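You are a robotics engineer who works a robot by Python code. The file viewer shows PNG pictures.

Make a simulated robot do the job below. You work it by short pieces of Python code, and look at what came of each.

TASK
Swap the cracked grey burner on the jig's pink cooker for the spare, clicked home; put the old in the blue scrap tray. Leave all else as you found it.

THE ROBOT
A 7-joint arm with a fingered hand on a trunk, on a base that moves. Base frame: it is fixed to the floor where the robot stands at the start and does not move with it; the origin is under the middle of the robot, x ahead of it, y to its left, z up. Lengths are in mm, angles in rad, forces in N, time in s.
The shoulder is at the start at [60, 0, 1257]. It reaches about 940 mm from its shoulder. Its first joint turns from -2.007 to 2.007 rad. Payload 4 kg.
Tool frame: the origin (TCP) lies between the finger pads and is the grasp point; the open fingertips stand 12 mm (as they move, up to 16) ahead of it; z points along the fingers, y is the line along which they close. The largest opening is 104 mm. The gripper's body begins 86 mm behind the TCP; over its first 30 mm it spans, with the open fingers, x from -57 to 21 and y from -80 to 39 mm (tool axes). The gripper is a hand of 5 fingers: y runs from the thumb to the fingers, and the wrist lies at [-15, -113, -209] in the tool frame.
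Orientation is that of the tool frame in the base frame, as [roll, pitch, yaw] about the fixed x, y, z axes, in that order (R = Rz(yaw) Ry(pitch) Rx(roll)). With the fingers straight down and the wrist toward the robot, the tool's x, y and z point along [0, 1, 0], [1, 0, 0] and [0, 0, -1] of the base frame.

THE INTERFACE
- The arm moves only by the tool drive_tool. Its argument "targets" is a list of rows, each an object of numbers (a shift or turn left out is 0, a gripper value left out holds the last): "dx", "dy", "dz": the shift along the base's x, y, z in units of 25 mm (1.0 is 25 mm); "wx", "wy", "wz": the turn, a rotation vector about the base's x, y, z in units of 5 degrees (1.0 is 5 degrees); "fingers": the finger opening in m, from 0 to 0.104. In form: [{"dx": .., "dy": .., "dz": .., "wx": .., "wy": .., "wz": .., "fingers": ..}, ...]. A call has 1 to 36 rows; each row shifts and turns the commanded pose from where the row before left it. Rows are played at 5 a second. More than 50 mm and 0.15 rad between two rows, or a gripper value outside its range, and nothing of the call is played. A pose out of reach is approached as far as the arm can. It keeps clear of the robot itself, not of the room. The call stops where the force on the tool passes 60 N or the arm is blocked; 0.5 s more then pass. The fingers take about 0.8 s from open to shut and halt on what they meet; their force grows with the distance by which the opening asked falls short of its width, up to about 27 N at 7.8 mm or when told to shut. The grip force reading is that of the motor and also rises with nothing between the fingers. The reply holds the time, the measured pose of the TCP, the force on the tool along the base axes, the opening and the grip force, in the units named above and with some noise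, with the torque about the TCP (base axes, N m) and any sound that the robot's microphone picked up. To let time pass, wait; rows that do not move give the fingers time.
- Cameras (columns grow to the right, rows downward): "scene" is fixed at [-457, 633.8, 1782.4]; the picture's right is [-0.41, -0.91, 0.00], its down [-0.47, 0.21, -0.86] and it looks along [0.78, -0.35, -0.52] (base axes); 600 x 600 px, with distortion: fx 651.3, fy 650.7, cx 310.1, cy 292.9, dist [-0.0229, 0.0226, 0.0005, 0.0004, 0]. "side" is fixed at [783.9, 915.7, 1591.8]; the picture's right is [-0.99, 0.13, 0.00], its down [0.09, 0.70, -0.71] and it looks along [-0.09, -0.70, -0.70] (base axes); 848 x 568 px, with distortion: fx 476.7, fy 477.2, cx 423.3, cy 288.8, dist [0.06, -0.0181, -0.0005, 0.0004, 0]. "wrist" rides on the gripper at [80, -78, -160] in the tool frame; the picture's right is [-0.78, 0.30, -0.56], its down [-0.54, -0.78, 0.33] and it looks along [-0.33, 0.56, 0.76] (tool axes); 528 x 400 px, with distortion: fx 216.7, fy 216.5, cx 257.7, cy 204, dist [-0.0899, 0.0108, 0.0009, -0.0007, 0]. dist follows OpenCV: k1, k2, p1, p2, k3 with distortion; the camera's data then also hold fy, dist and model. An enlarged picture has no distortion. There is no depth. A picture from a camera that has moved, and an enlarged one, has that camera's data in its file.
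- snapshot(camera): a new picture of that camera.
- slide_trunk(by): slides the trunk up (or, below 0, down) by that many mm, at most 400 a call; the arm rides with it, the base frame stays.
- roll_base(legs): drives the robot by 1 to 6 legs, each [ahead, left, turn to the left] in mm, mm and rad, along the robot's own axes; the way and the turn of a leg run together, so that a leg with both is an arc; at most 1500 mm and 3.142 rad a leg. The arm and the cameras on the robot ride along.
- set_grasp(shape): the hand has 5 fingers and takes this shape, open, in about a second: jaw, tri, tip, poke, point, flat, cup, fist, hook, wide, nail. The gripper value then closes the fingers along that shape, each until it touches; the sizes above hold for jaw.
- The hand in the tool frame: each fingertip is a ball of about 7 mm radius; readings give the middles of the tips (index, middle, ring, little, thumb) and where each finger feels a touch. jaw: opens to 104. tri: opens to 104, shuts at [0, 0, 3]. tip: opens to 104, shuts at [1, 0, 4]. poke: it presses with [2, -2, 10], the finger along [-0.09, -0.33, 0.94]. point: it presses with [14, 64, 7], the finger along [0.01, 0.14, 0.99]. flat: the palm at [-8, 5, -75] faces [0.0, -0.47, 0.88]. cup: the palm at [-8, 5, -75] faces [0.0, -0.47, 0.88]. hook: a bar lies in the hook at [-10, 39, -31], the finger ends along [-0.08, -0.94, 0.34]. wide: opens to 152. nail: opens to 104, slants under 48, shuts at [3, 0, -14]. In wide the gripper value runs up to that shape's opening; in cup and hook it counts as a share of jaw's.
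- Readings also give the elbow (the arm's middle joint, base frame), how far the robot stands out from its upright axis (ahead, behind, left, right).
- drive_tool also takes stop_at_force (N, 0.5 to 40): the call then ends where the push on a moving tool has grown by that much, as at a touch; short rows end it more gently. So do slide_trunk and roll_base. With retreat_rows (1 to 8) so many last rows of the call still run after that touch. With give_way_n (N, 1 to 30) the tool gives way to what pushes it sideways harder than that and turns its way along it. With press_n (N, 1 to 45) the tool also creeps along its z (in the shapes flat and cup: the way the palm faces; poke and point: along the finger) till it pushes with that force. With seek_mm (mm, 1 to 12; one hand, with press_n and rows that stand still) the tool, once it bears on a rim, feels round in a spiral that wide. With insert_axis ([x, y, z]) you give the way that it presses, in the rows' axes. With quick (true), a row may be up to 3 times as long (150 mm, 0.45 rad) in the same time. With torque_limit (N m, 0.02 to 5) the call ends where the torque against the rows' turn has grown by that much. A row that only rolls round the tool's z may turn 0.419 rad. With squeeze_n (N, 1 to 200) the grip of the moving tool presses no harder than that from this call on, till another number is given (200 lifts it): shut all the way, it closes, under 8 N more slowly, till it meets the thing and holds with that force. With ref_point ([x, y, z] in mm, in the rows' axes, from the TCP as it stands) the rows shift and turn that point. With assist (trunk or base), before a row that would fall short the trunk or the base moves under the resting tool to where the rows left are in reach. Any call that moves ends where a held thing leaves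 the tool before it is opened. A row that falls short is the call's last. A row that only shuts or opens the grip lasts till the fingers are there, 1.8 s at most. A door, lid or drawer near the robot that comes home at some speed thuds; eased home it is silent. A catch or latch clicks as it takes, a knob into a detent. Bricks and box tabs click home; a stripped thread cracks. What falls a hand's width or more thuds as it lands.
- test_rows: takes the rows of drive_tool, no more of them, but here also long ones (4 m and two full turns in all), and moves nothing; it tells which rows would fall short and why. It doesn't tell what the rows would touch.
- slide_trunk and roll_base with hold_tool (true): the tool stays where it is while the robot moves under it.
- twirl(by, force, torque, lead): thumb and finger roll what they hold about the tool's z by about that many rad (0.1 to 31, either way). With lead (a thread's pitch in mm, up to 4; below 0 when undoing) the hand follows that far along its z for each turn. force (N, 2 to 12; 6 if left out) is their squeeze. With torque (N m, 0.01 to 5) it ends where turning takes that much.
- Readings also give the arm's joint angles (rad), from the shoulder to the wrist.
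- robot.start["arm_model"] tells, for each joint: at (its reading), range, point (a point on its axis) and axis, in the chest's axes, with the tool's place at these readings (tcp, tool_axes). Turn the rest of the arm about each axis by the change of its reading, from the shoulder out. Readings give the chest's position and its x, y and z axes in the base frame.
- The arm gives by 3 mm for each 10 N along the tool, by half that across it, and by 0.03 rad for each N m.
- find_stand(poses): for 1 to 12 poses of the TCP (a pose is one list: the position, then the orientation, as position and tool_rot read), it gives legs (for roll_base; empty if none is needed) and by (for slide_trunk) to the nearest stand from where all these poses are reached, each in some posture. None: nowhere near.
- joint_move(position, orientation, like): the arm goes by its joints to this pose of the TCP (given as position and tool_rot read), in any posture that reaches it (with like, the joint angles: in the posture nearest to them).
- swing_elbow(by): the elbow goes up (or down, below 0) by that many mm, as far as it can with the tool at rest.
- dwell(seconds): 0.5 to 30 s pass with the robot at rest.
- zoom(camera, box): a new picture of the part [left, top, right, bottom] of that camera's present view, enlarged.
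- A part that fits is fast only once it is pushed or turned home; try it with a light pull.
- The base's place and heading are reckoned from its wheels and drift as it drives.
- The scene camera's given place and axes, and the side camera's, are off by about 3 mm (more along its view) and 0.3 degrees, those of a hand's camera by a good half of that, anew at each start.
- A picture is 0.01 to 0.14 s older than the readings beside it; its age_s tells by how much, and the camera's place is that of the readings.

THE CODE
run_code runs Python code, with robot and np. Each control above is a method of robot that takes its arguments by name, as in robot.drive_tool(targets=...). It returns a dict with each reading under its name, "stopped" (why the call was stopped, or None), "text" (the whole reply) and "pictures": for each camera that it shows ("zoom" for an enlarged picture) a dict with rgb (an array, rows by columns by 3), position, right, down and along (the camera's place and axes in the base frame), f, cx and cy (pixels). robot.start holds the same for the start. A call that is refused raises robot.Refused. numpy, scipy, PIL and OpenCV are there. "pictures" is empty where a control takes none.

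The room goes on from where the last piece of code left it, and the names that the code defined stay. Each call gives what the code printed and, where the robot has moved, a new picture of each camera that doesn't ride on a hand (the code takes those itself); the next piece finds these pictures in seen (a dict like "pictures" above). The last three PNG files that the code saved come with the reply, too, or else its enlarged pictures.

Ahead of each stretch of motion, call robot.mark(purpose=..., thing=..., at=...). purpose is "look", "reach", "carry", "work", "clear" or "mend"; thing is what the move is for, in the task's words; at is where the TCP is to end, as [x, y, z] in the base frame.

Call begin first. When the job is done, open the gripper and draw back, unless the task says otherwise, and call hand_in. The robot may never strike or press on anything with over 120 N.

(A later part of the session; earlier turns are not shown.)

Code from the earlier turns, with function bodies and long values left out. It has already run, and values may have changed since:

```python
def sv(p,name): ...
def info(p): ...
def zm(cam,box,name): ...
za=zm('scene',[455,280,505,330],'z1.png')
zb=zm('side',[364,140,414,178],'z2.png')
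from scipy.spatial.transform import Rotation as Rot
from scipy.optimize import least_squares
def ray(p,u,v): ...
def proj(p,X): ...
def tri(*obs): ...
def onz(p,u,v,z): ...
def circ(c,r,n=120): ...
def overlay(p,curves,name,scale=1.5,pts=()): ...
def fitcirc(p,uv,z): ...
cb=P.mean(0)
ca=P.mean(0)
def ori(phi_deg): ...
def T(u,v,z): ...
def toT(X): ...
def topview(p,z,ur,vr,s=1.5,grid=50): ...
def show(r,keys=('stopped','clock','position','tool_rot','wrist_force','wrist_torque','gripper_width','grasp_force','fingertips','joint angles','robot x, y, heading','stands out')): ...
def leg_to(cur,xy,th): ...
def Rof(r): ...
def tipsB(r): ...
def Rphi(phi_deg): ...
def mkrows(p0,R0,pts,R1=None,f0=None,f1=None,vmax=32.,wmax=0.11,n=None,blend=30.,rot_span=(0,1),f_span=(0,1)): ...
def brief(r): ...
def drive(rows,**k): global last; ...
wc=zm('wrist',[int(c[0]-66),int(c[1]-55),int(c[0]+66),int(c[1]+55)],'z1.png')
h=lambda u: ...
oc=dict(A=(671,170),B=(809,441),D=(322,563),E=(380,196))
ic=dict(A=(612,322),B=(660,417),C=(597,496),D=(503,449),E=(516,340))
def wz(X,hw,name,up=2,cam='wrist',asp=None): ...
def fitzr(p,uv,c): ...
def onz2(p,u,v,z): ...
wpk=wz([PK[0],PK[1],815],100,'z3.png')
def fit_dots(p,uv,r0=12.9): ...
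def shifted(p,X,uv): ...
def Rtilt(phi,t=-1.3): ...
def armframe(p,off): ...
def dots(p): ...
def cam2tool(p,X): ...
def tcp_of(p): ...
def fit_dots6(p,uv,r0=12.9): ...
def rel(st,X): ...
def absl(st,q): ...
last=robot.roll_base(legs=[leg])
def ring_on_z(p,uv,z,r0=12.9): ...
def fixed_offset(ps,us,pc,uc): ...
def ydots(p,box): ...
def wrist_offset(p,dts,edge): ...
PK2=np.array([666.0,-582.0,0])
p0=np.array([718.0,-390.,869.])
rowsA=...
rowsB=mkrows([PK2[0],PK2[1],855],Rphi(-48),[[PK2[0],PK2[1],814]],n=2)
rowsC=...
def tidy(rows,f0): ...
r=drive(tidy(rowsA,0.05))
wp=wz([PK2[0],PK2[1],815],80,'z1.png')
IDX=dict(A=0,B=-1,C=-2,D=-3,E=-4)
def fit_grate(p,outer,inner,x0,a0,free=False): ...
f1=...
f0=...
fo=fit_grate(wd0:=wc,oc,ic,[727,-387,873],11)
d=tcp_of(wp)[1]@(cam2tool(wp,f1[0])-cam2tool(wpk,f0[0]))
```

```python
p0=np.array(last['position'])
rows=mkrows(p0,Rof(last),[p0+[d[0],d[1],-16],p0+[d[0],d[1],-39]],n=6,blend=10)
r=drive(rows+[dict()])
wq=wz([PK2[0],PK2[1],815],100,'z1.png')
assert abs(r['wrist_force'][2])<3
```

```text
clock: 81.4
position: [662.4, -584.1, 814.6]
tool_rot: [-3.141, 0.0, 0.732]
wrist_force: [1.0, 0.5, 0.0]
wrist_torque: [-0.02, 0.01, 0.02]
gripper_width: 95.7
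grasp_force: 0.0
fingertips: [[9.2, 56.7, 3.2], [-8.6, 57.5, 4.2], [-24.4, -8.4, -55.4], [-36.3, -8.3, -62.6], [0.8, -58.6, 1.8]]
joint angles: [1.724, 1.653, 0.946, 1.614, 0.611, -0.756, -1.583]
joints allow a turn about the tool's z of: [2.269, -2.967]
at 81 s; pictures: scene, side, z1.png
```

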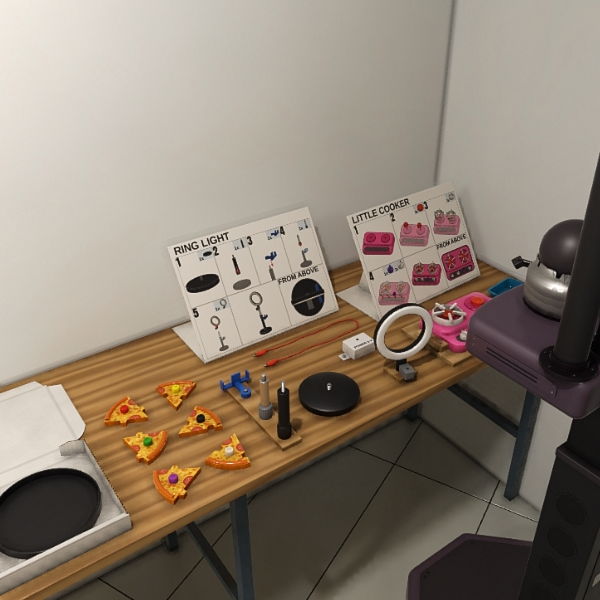

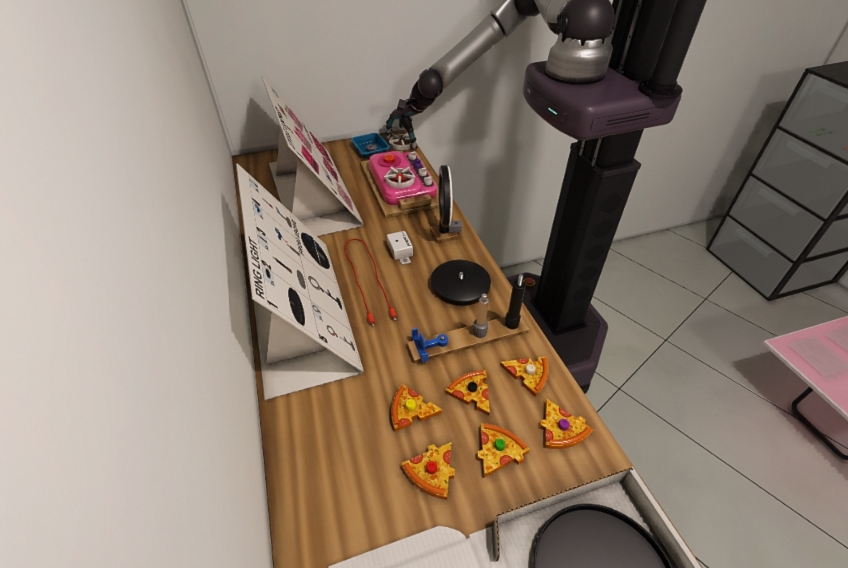

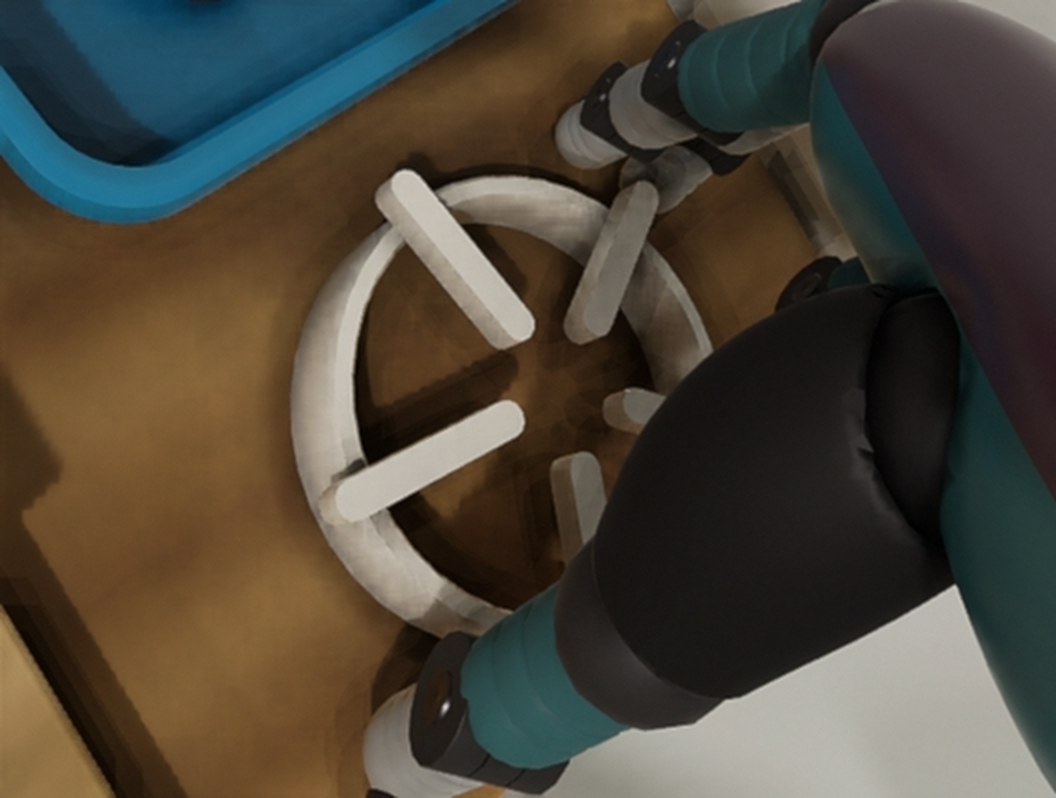

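```python
r=drive([dict(fingers=0.088),dict(fingers=0.0),dict(),dict()],squeeze_n=16)
wq=wz([PK2[0],PK2[1],815],100,'z1.png')
```

```text
clock: 83.3
position: [662.3, -584.0, 814.3]
tool_rot: [-3.141, 0.0, 0.732]
wrist_force: [-1.1, 0.5, -0.1]
mean force: [0.04, 0.03, -0.02]
wrist_torque: [-0.01, 0.02, 0.01]
gripper_width: 75.5
grasp_force: 16.4
fingertips: [[8.5, 44.4, 3.8], [-9.1, 44.1, 3.0], [-25.0, -7.6, -59.6], [-35.7, -7.2, -65.6], [-0.2, -44.7, 2.9]]
touch: [[8.0, 39.8, 3.4], [-7.6, 38.5, 4.1], -, -, [1.1, -39.7, 3.6]]
joint angles: [1.724, 1.653, 0.946, 1.614, 0.609, -0.756, -1.581]
joints allow a turn about the tool's z of: [2.269, -2.967]
at 83 s; pictures: scene, side, z1.png
```

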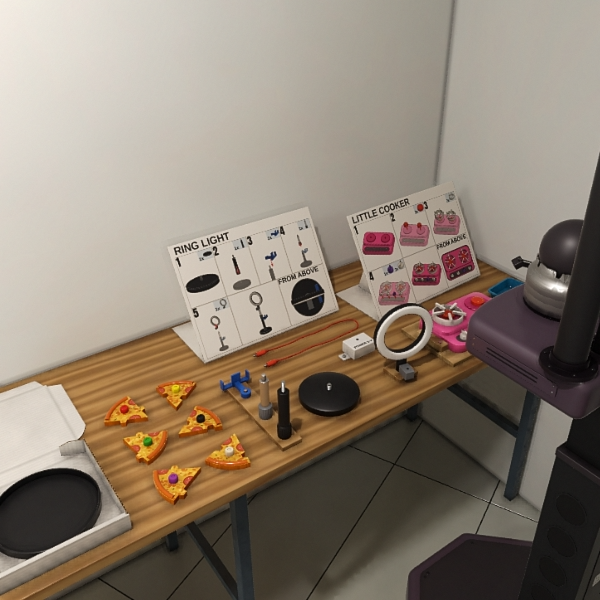

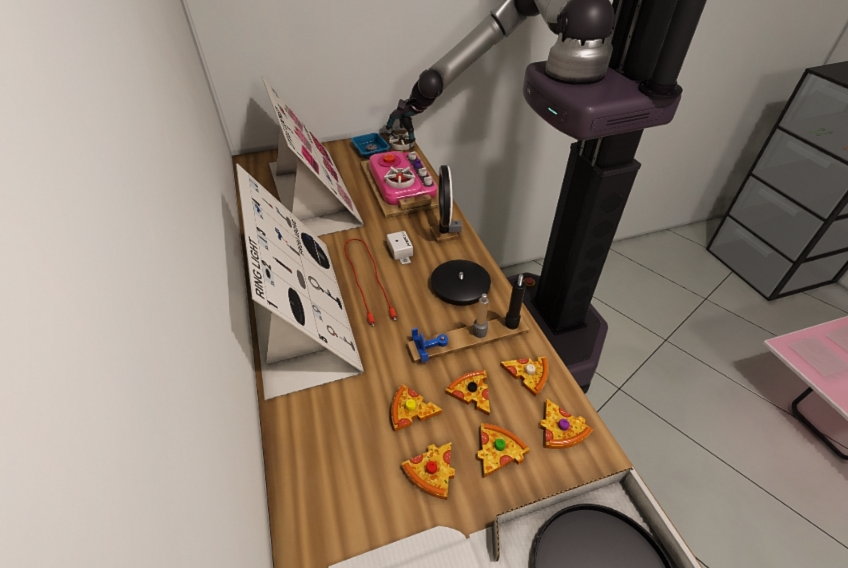

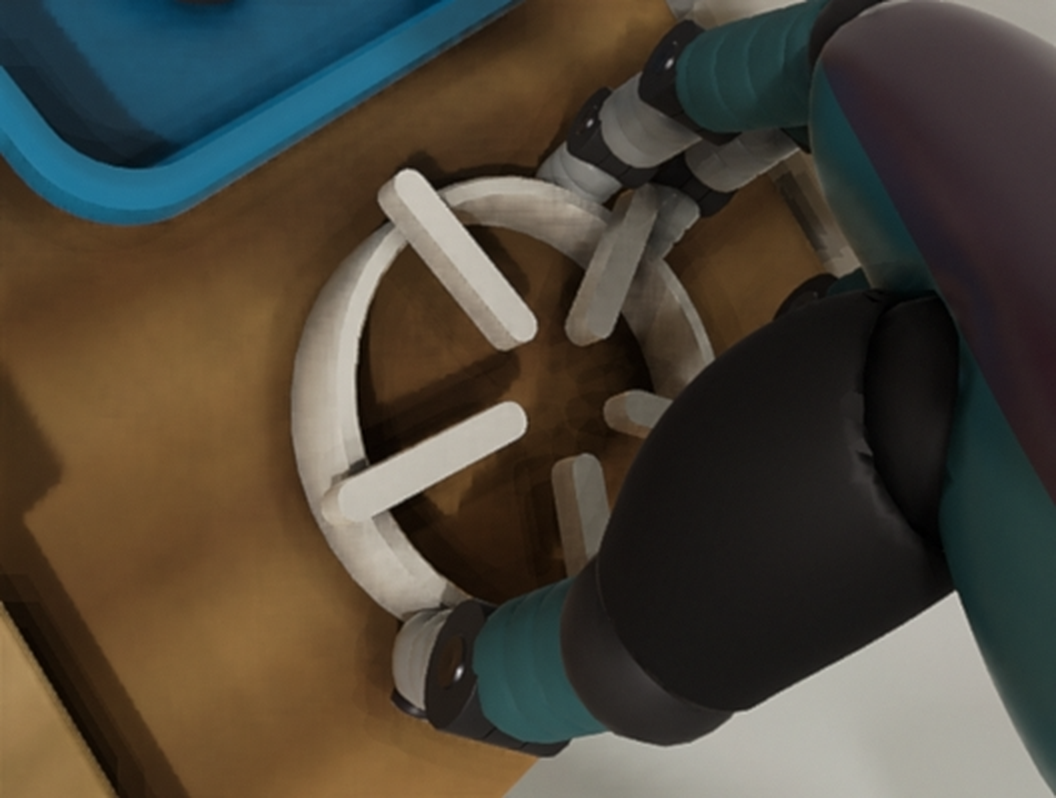

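```python
robot.mark(purpose='carry',thing='white pan support back onto the cooker',at=[718,-390,864])
p0=np.array([662.3,-584.0,814.4]); tg=np.array([717.3,-390.0,884])
rows=mkrows(p0,Rof(last),[[p0[0],p0[1],912],[tg[0]-2,tg[1]-6,915],tg],Rphi(14.2),blend=42,rot_span=(0.17,0.95),wmax=0.125)
t=robot.test_rows(targets=rows)['text']; print(len(rows),t); assert t.startswith('every row')
r=drive(rows)
wr=wz([718,-390,875],100,'z1.png'); sr=zm('side',[364,134,414,172],'z2.png'); cr=zm('scene',[455,272,505,322],'z3.png')
```

```text
17 every row is in reach
fingertips at the last pose, as now bent (base frame): [[757.0, -370.0, 881.0], [761.0, -388.0, 881.0], [716.0, -416.0, 945.0], [717.0, -426.0, 951.0], [673.0, -401.0, 882.0]]
clock: 87.2
position: [716.1, -389.5, 884.8]
tool_rot: [-3.138, 0.004, 1.816]
wrist_force: [0.5, 0.2, -0.8]
wrist_torque: [0.02, -0.02, 0.0]
gripper_width: 75.3
grasp_force: 16.1
fingertips: [[8.5, 44.4, 3.8], [-9.1, 44.1, 3.0], [-24.1, -5.0, -64.7], [-37.3, -6.4, -70.8], [-0.2, -44.7, 2.9]]
touch: [[8.2, 39.5, 3.5], [-7.6, 38.7, 4.1], -, -, [0.9, -40.4, 2.9]]
joint angles: [1.422, 1.293, 0.766, 1.806, 0.976, -0.141, -2.278]
joints allow a turn about the tool's z of: [1.92, -2.967]
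at 87 s; pictures: scene, side, z1.png, z2.png, z3.png
```

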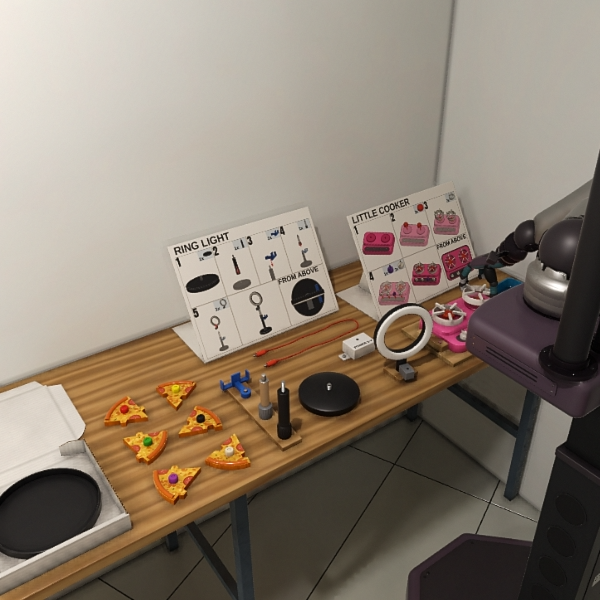

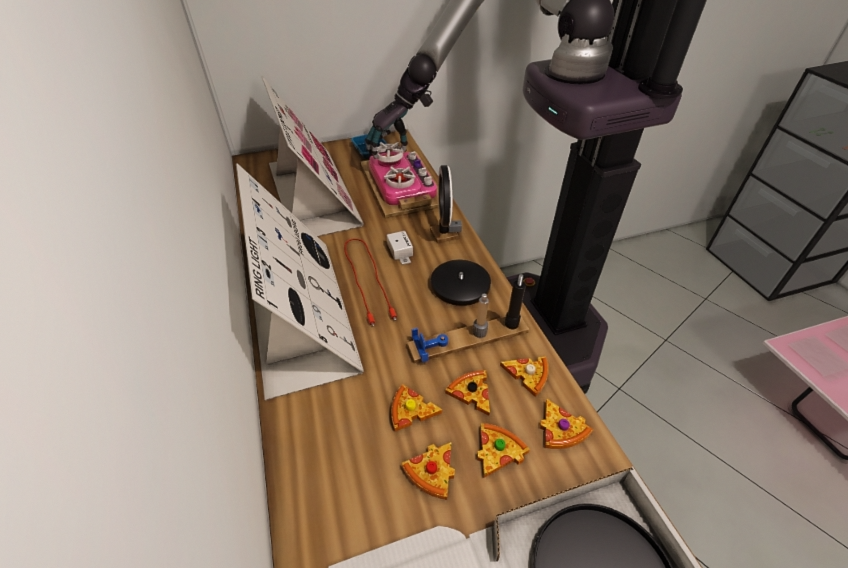

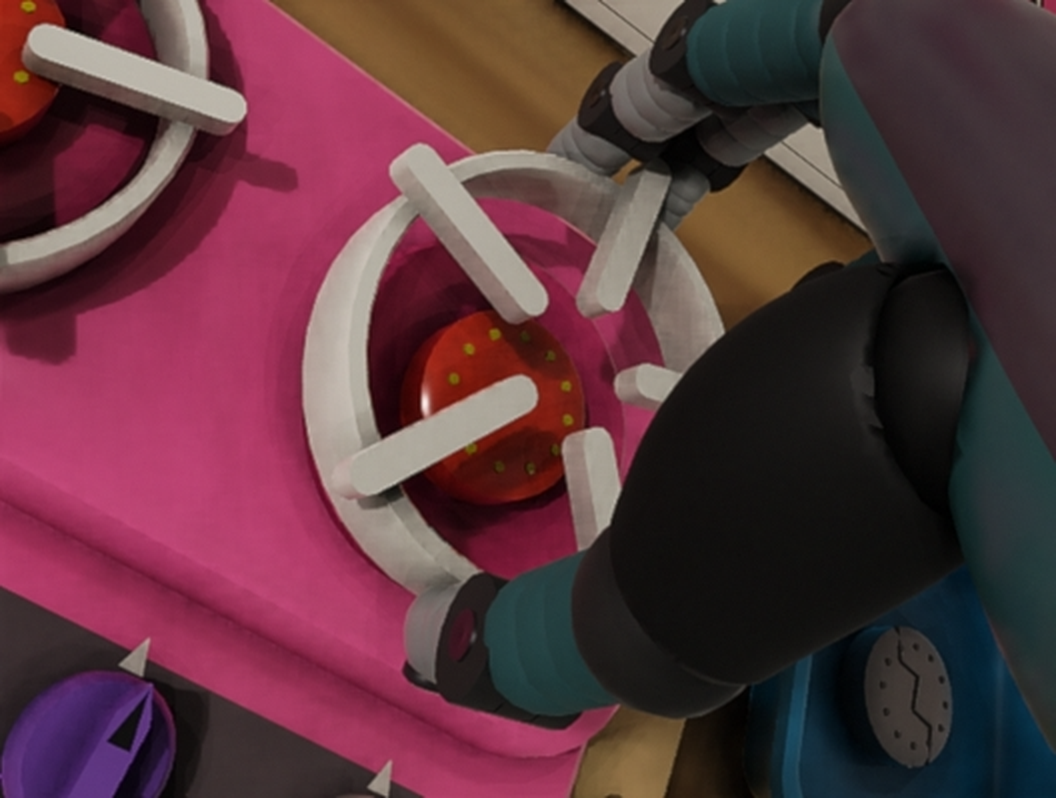

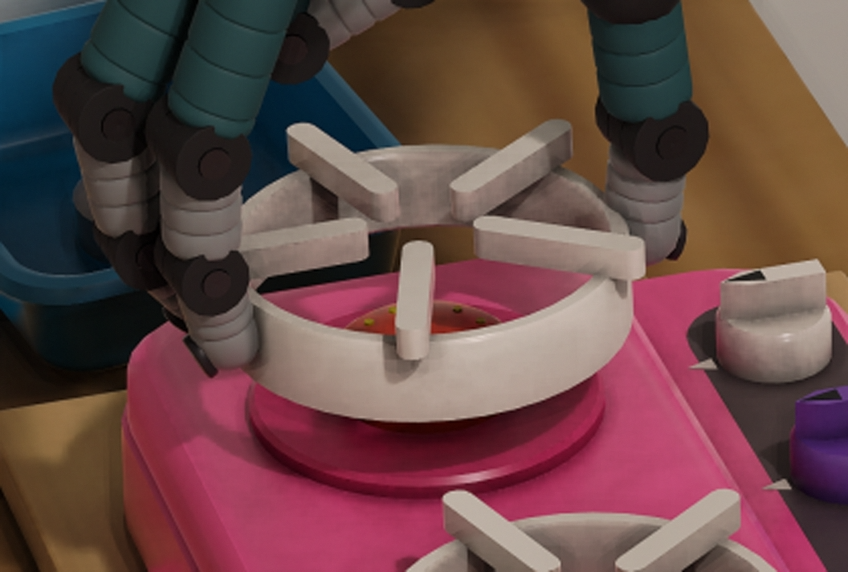

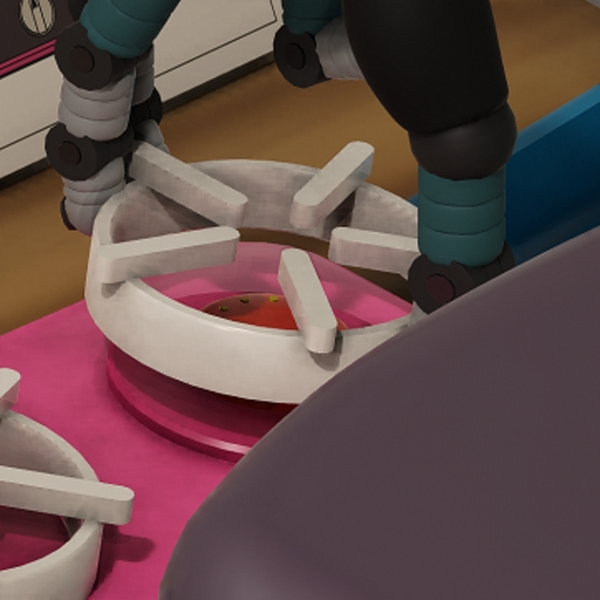

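```python
zb_pts=[(303,128),(558,127),(634,247),(415,326),(385,191),(466,190),(487,226),(419,250),(358,227)]
sr_pts=[(301,130),(558,128),(635,245),(413,324),(384,190),(465,189),(487,224),(418,248),(357,226)]
za_pts=[(357,125),(320,306),(104,235),(232,179),(303,180),(339,213),(291,236),(226,214)]
cr_pts=[(361,148),(323,324),(110,252),(235,198),(305,200),(343,233),(294,255),(229,232)]
def grate_off(ps,us,pc,uc,ks=None,kc=None):
    Ps=np.array([onz2(zb,*u,862.2) for u in zb_pts]); Pc=np.array([onz2(za,*u,862.2) for u in za_pts])
    if ks is not None: Ps=Ps[ks]
    if kc is not None: Pc=Pc[kc]
    def res(q):
        R=Rot.from_rotvec([0,0,q[3]]).as_matrix()
        return np.r_[(proj(ps,(Ps-cb)@R.T+cb+q[:3])-us).ravel(),(proj(pc,(Pc-ca)@R.T+ca+q[:3])-uc).ravel()]
    r=least_squares(res,[0,0,10,0]); return r.x[:3].round(2),np.degrees(r.x[3]).round(1),np.abs(r.fun).max().round(1)
print(grate_off(sr,sr_pts,cr,cr_pts))
fg=fit_grate(wr,dict(A=(654,177),D=(366,478),E=(421,161)),dict(A=(611,297),B=(648,379),C=(594,441),D=(522,392),E=(531,299)),[718,-390,893],11); print(fg)
print(fit_dots(wr,[h(u) for u in [(494,334),(469,349),(454,379),(470,448),(499,466),(531,468),(556,450),(568,420),(566,385),(550,355)]]))
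print(fitcirc(wr,[h(u) for u in [(494,334),(469,349),(454,379),(470,448),(499,466),(531,468),(556,450),(568,420),(566,385),(550,355)]],fg[0][2]-7.6-19.5))
```

```text
(array([-0.74,  3.06, 21.29]), np.float64(-0.1), np.float64(3.9))
(array([ 716.88, -387.08,  895.34]), array([11.1]), np.float64(2.25))
(array([ 717.53, -390.23,  867.5 ]), np.float64(0.21))
(array([ 717.1, -390. ,   12.8]), np.float64(0.18))
at 87 s; pictures: none, as the robot has not moved
```

```python
rows=mkrows([0,0,0],np.eye(3),[[0.7,-3.0,-9],[0.7,-3.0,-13]],n=4,blend=4)+[dict(dz=-1.5/25)]*9
r=drive(rows,stop_at_force=3.5)
sr2=zm('side',[364,140,414,178],'z2.png'); cr2=zm('scene',[455,280,505,330],'z3.png'); wr2=wz([718,-390,863],100,'z1.png')
```

```text
clock: 90.2
position: [717.9, -391.9, 863.8]
tool_rot: [-3.14, 0.004, 1.814]
wrist_force: [-0.3, 0.7, 0.7]
wrist_torque: [0.0, -0.06, -0.03]
gripper_width: 74.6
grasp_force: 15.9
fingertips: [[9.8, 42.9, 4.6], [-9.4, 43.6, 3.5], [-24.1, -5.0, -64.7], [-37.3, -6.4, -70.8], [-0.8, -44.9, 3.0]]
touch: [[9.3, 39.3, 4.1], [-7.5, 38.1, 3.6], -, -, [-0.1, -41.0, 3.2]]
joint angles: [1.438, 1.374, 0.777, 1.765, 0.958, -0.161, -2.321]
joints allow a turn about the tool's z of: [1.396, -2.967]
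stopped in row 12: the force on the tool changed by as much as was asked; the commanded pose now lies on the row's line, as far along as the tool got
at 90 s; pictures: scene, side, z2.png, z3.png, z1.png
```

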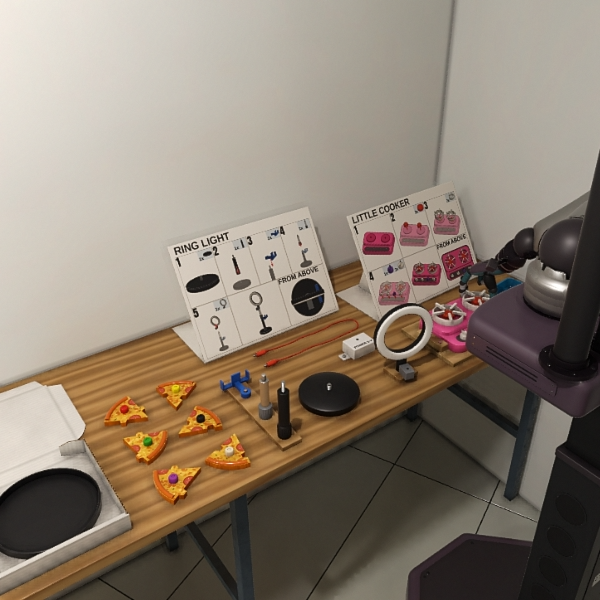

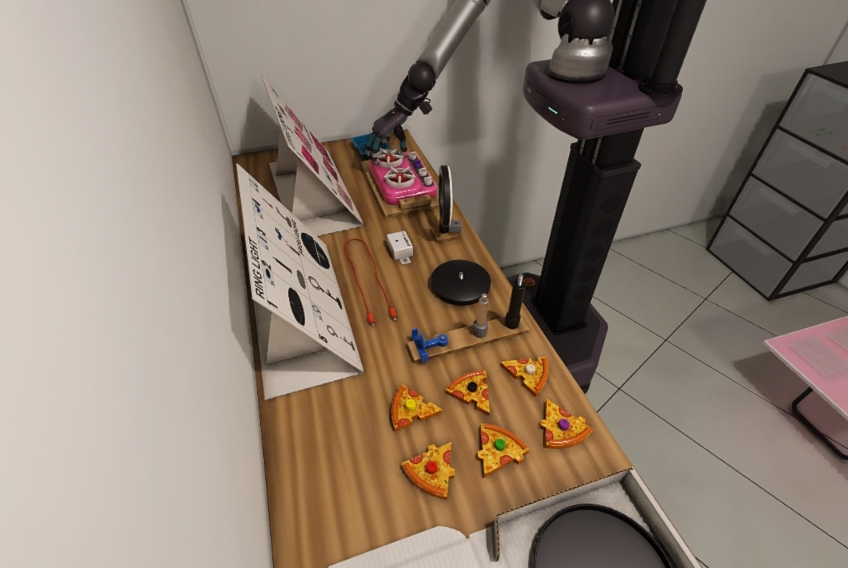

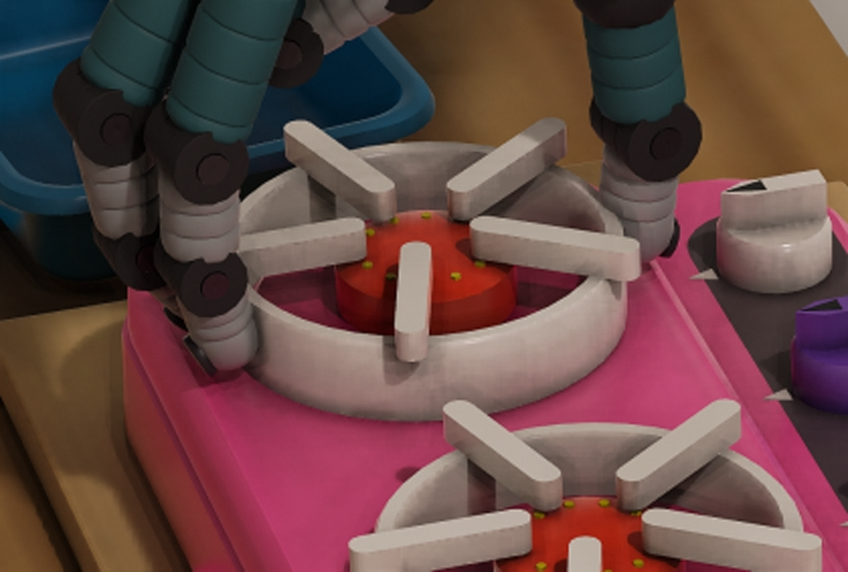

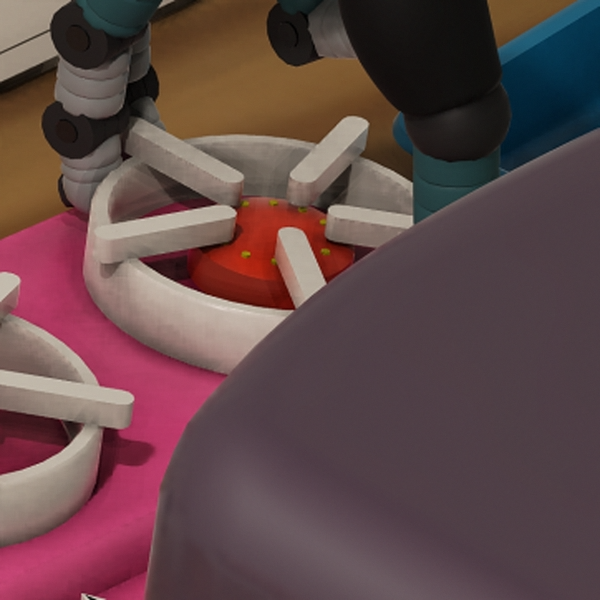

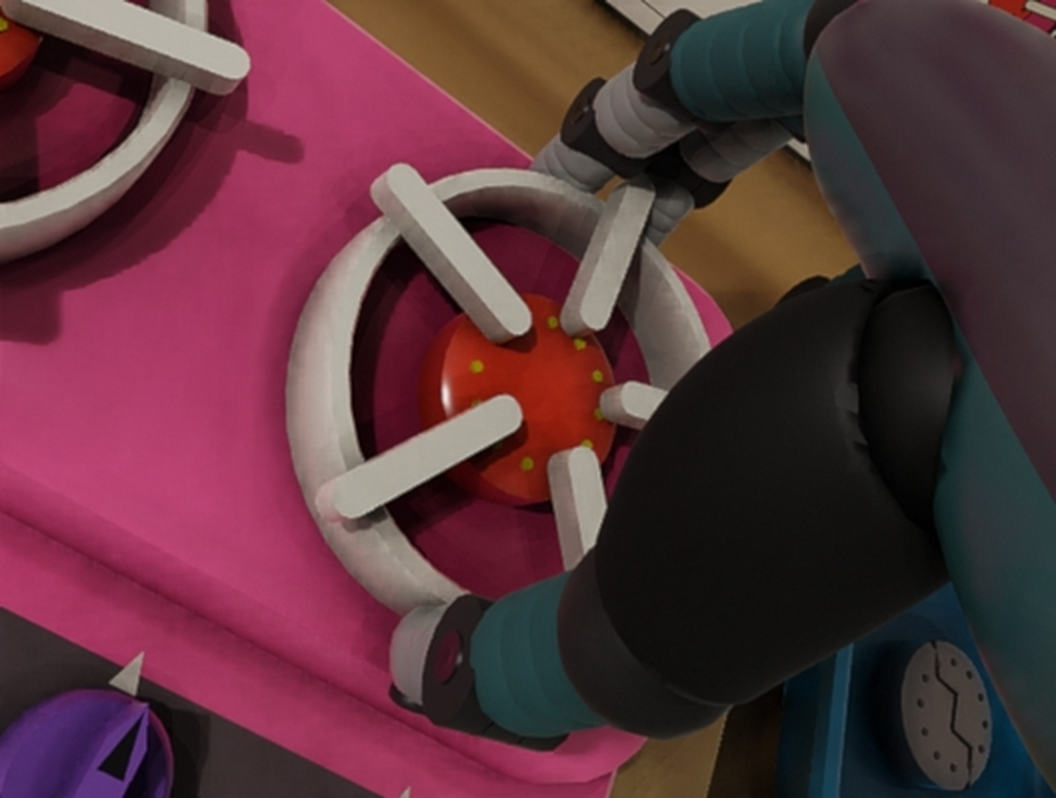

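```python
end=T(20,-430,1020)
robot.mark(purpose='clear',thing='white pan support and cooker',at=[float(x) for x in end])
r=drive([dict(fingers=0.086),dict(fingers=0.096)])
p0=np.array([717.9,-392.0,863.8])
rows=mkrows(p0,Rof(last),[[p0[0],p0[1],945],end],Rphi(0),blend=45,vmax=32,rot_span=(0.3,1))
for q in rows[3:]: q['fingers']=0.104
t=robot.test_rows(targets=rows)['text']; print(len(rows),t); assert t.startswith('every row')
r=drive(rows)
fs=zm('side',[364,140,414,178],'z1.png'); ft=zm('side',[335,120,475,230],'z2.png')
fw=wz([718,-420,850],110,'z3.png')
```

```text
clock: 91.8
position: [717.9, -392.0, 863.7]
tool_rot: [-3.138, 0.004, 1.814]
wrist_force: [-0.6, 0.1, 0.6]
mean force: [-0.03, 0.16, 0.17]
wrist_torque: [0.03, -0.01, 0.01]
gripper_width: 95.3
grasp_force: 0.1
fingertips: [[9.8, 55.2, 3.5], [-9.6, 54.9, 4.3], [-24.7, -7.2, -55.0], [-36.0, -8.4, -62.3], [-0.8, -55.2, 3.0]]
joint angles: [1.435, 1.372, 0.775, 1.765, 0.96, -0.161, -2.32]
joints allow a turn about the tool's z of: [1.396, -2.967]
10 every row is in reach
fingertips at the last pose, as now bent (base frame): [[654.0, -410.0, 1016.0], [654.0, -428.0, 1016.0], [592.0, -444.0, 1075.0], [591.0, -455.0, 1082.0], [543.0, -419.0, 1017.0]]
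clock: 94.9
position: [597.7, -418.7, 1021.2]
tool_rot: [3.139, -0.002, 1.574]
wrist_force: [0.1, 0.0, 0.8]
wrist_torque: [0.01, 0.02, 0.0]
gripper_width: 99.7
grasp_force: 0.1
fingertips: [[9.9, 57.7, 2.9], [-8.8, 59.1, 3.7], [-24.7, -7.2, -55.0], [-36.0, -8.4, -62.3], [0.1, -59.3, 1.8]]
joint angles: [1.829, 0.81, 0.913, 2.222, 1.112, -0.077, -2.147]
joints allow a turn about the tool's z of: [6.283, -3.491]
at 95 s; pictures: scene, side, z1.png, z2.png, z3.png
```

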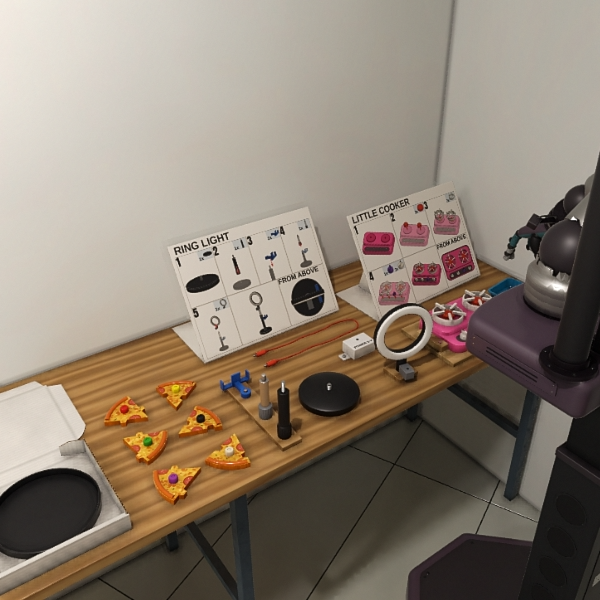

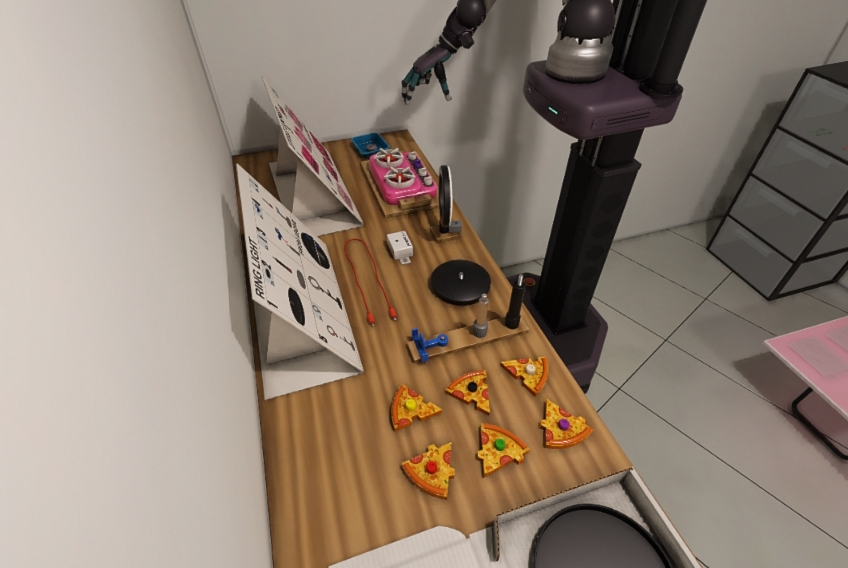

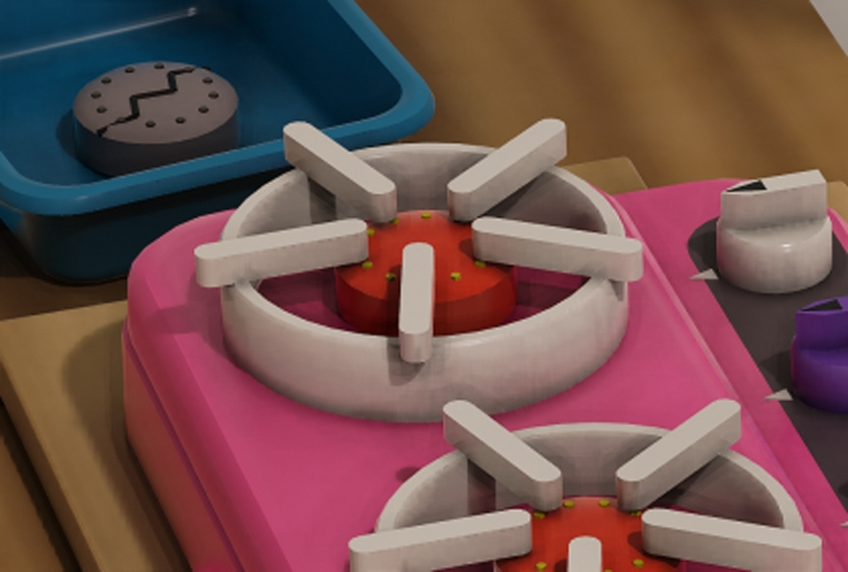

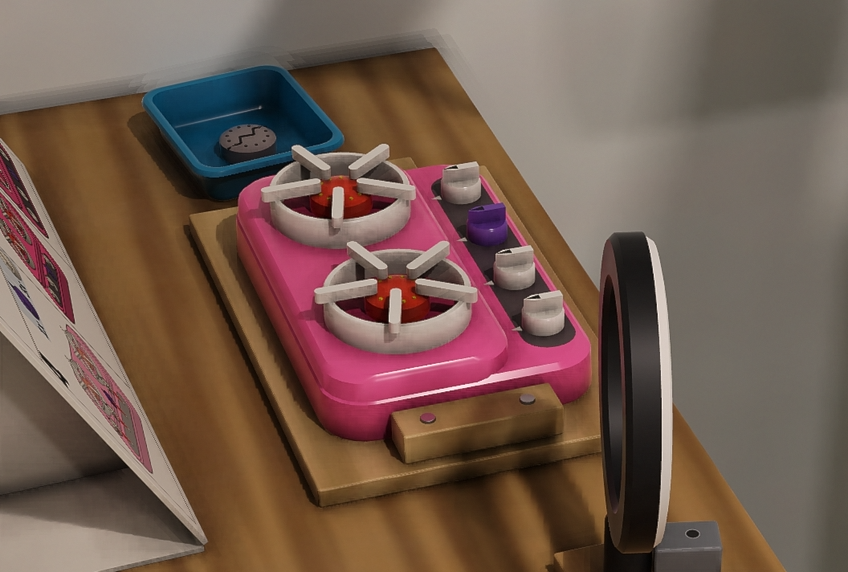

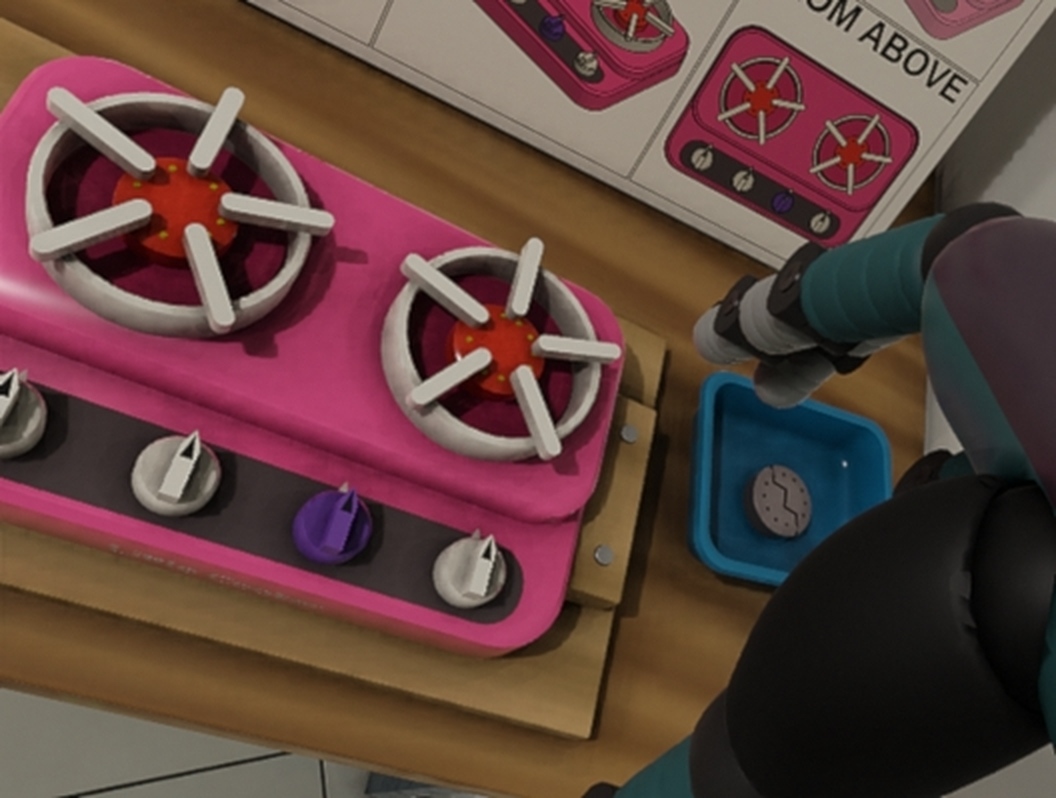

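Request:
hand_in()

```text
Handed in.
```

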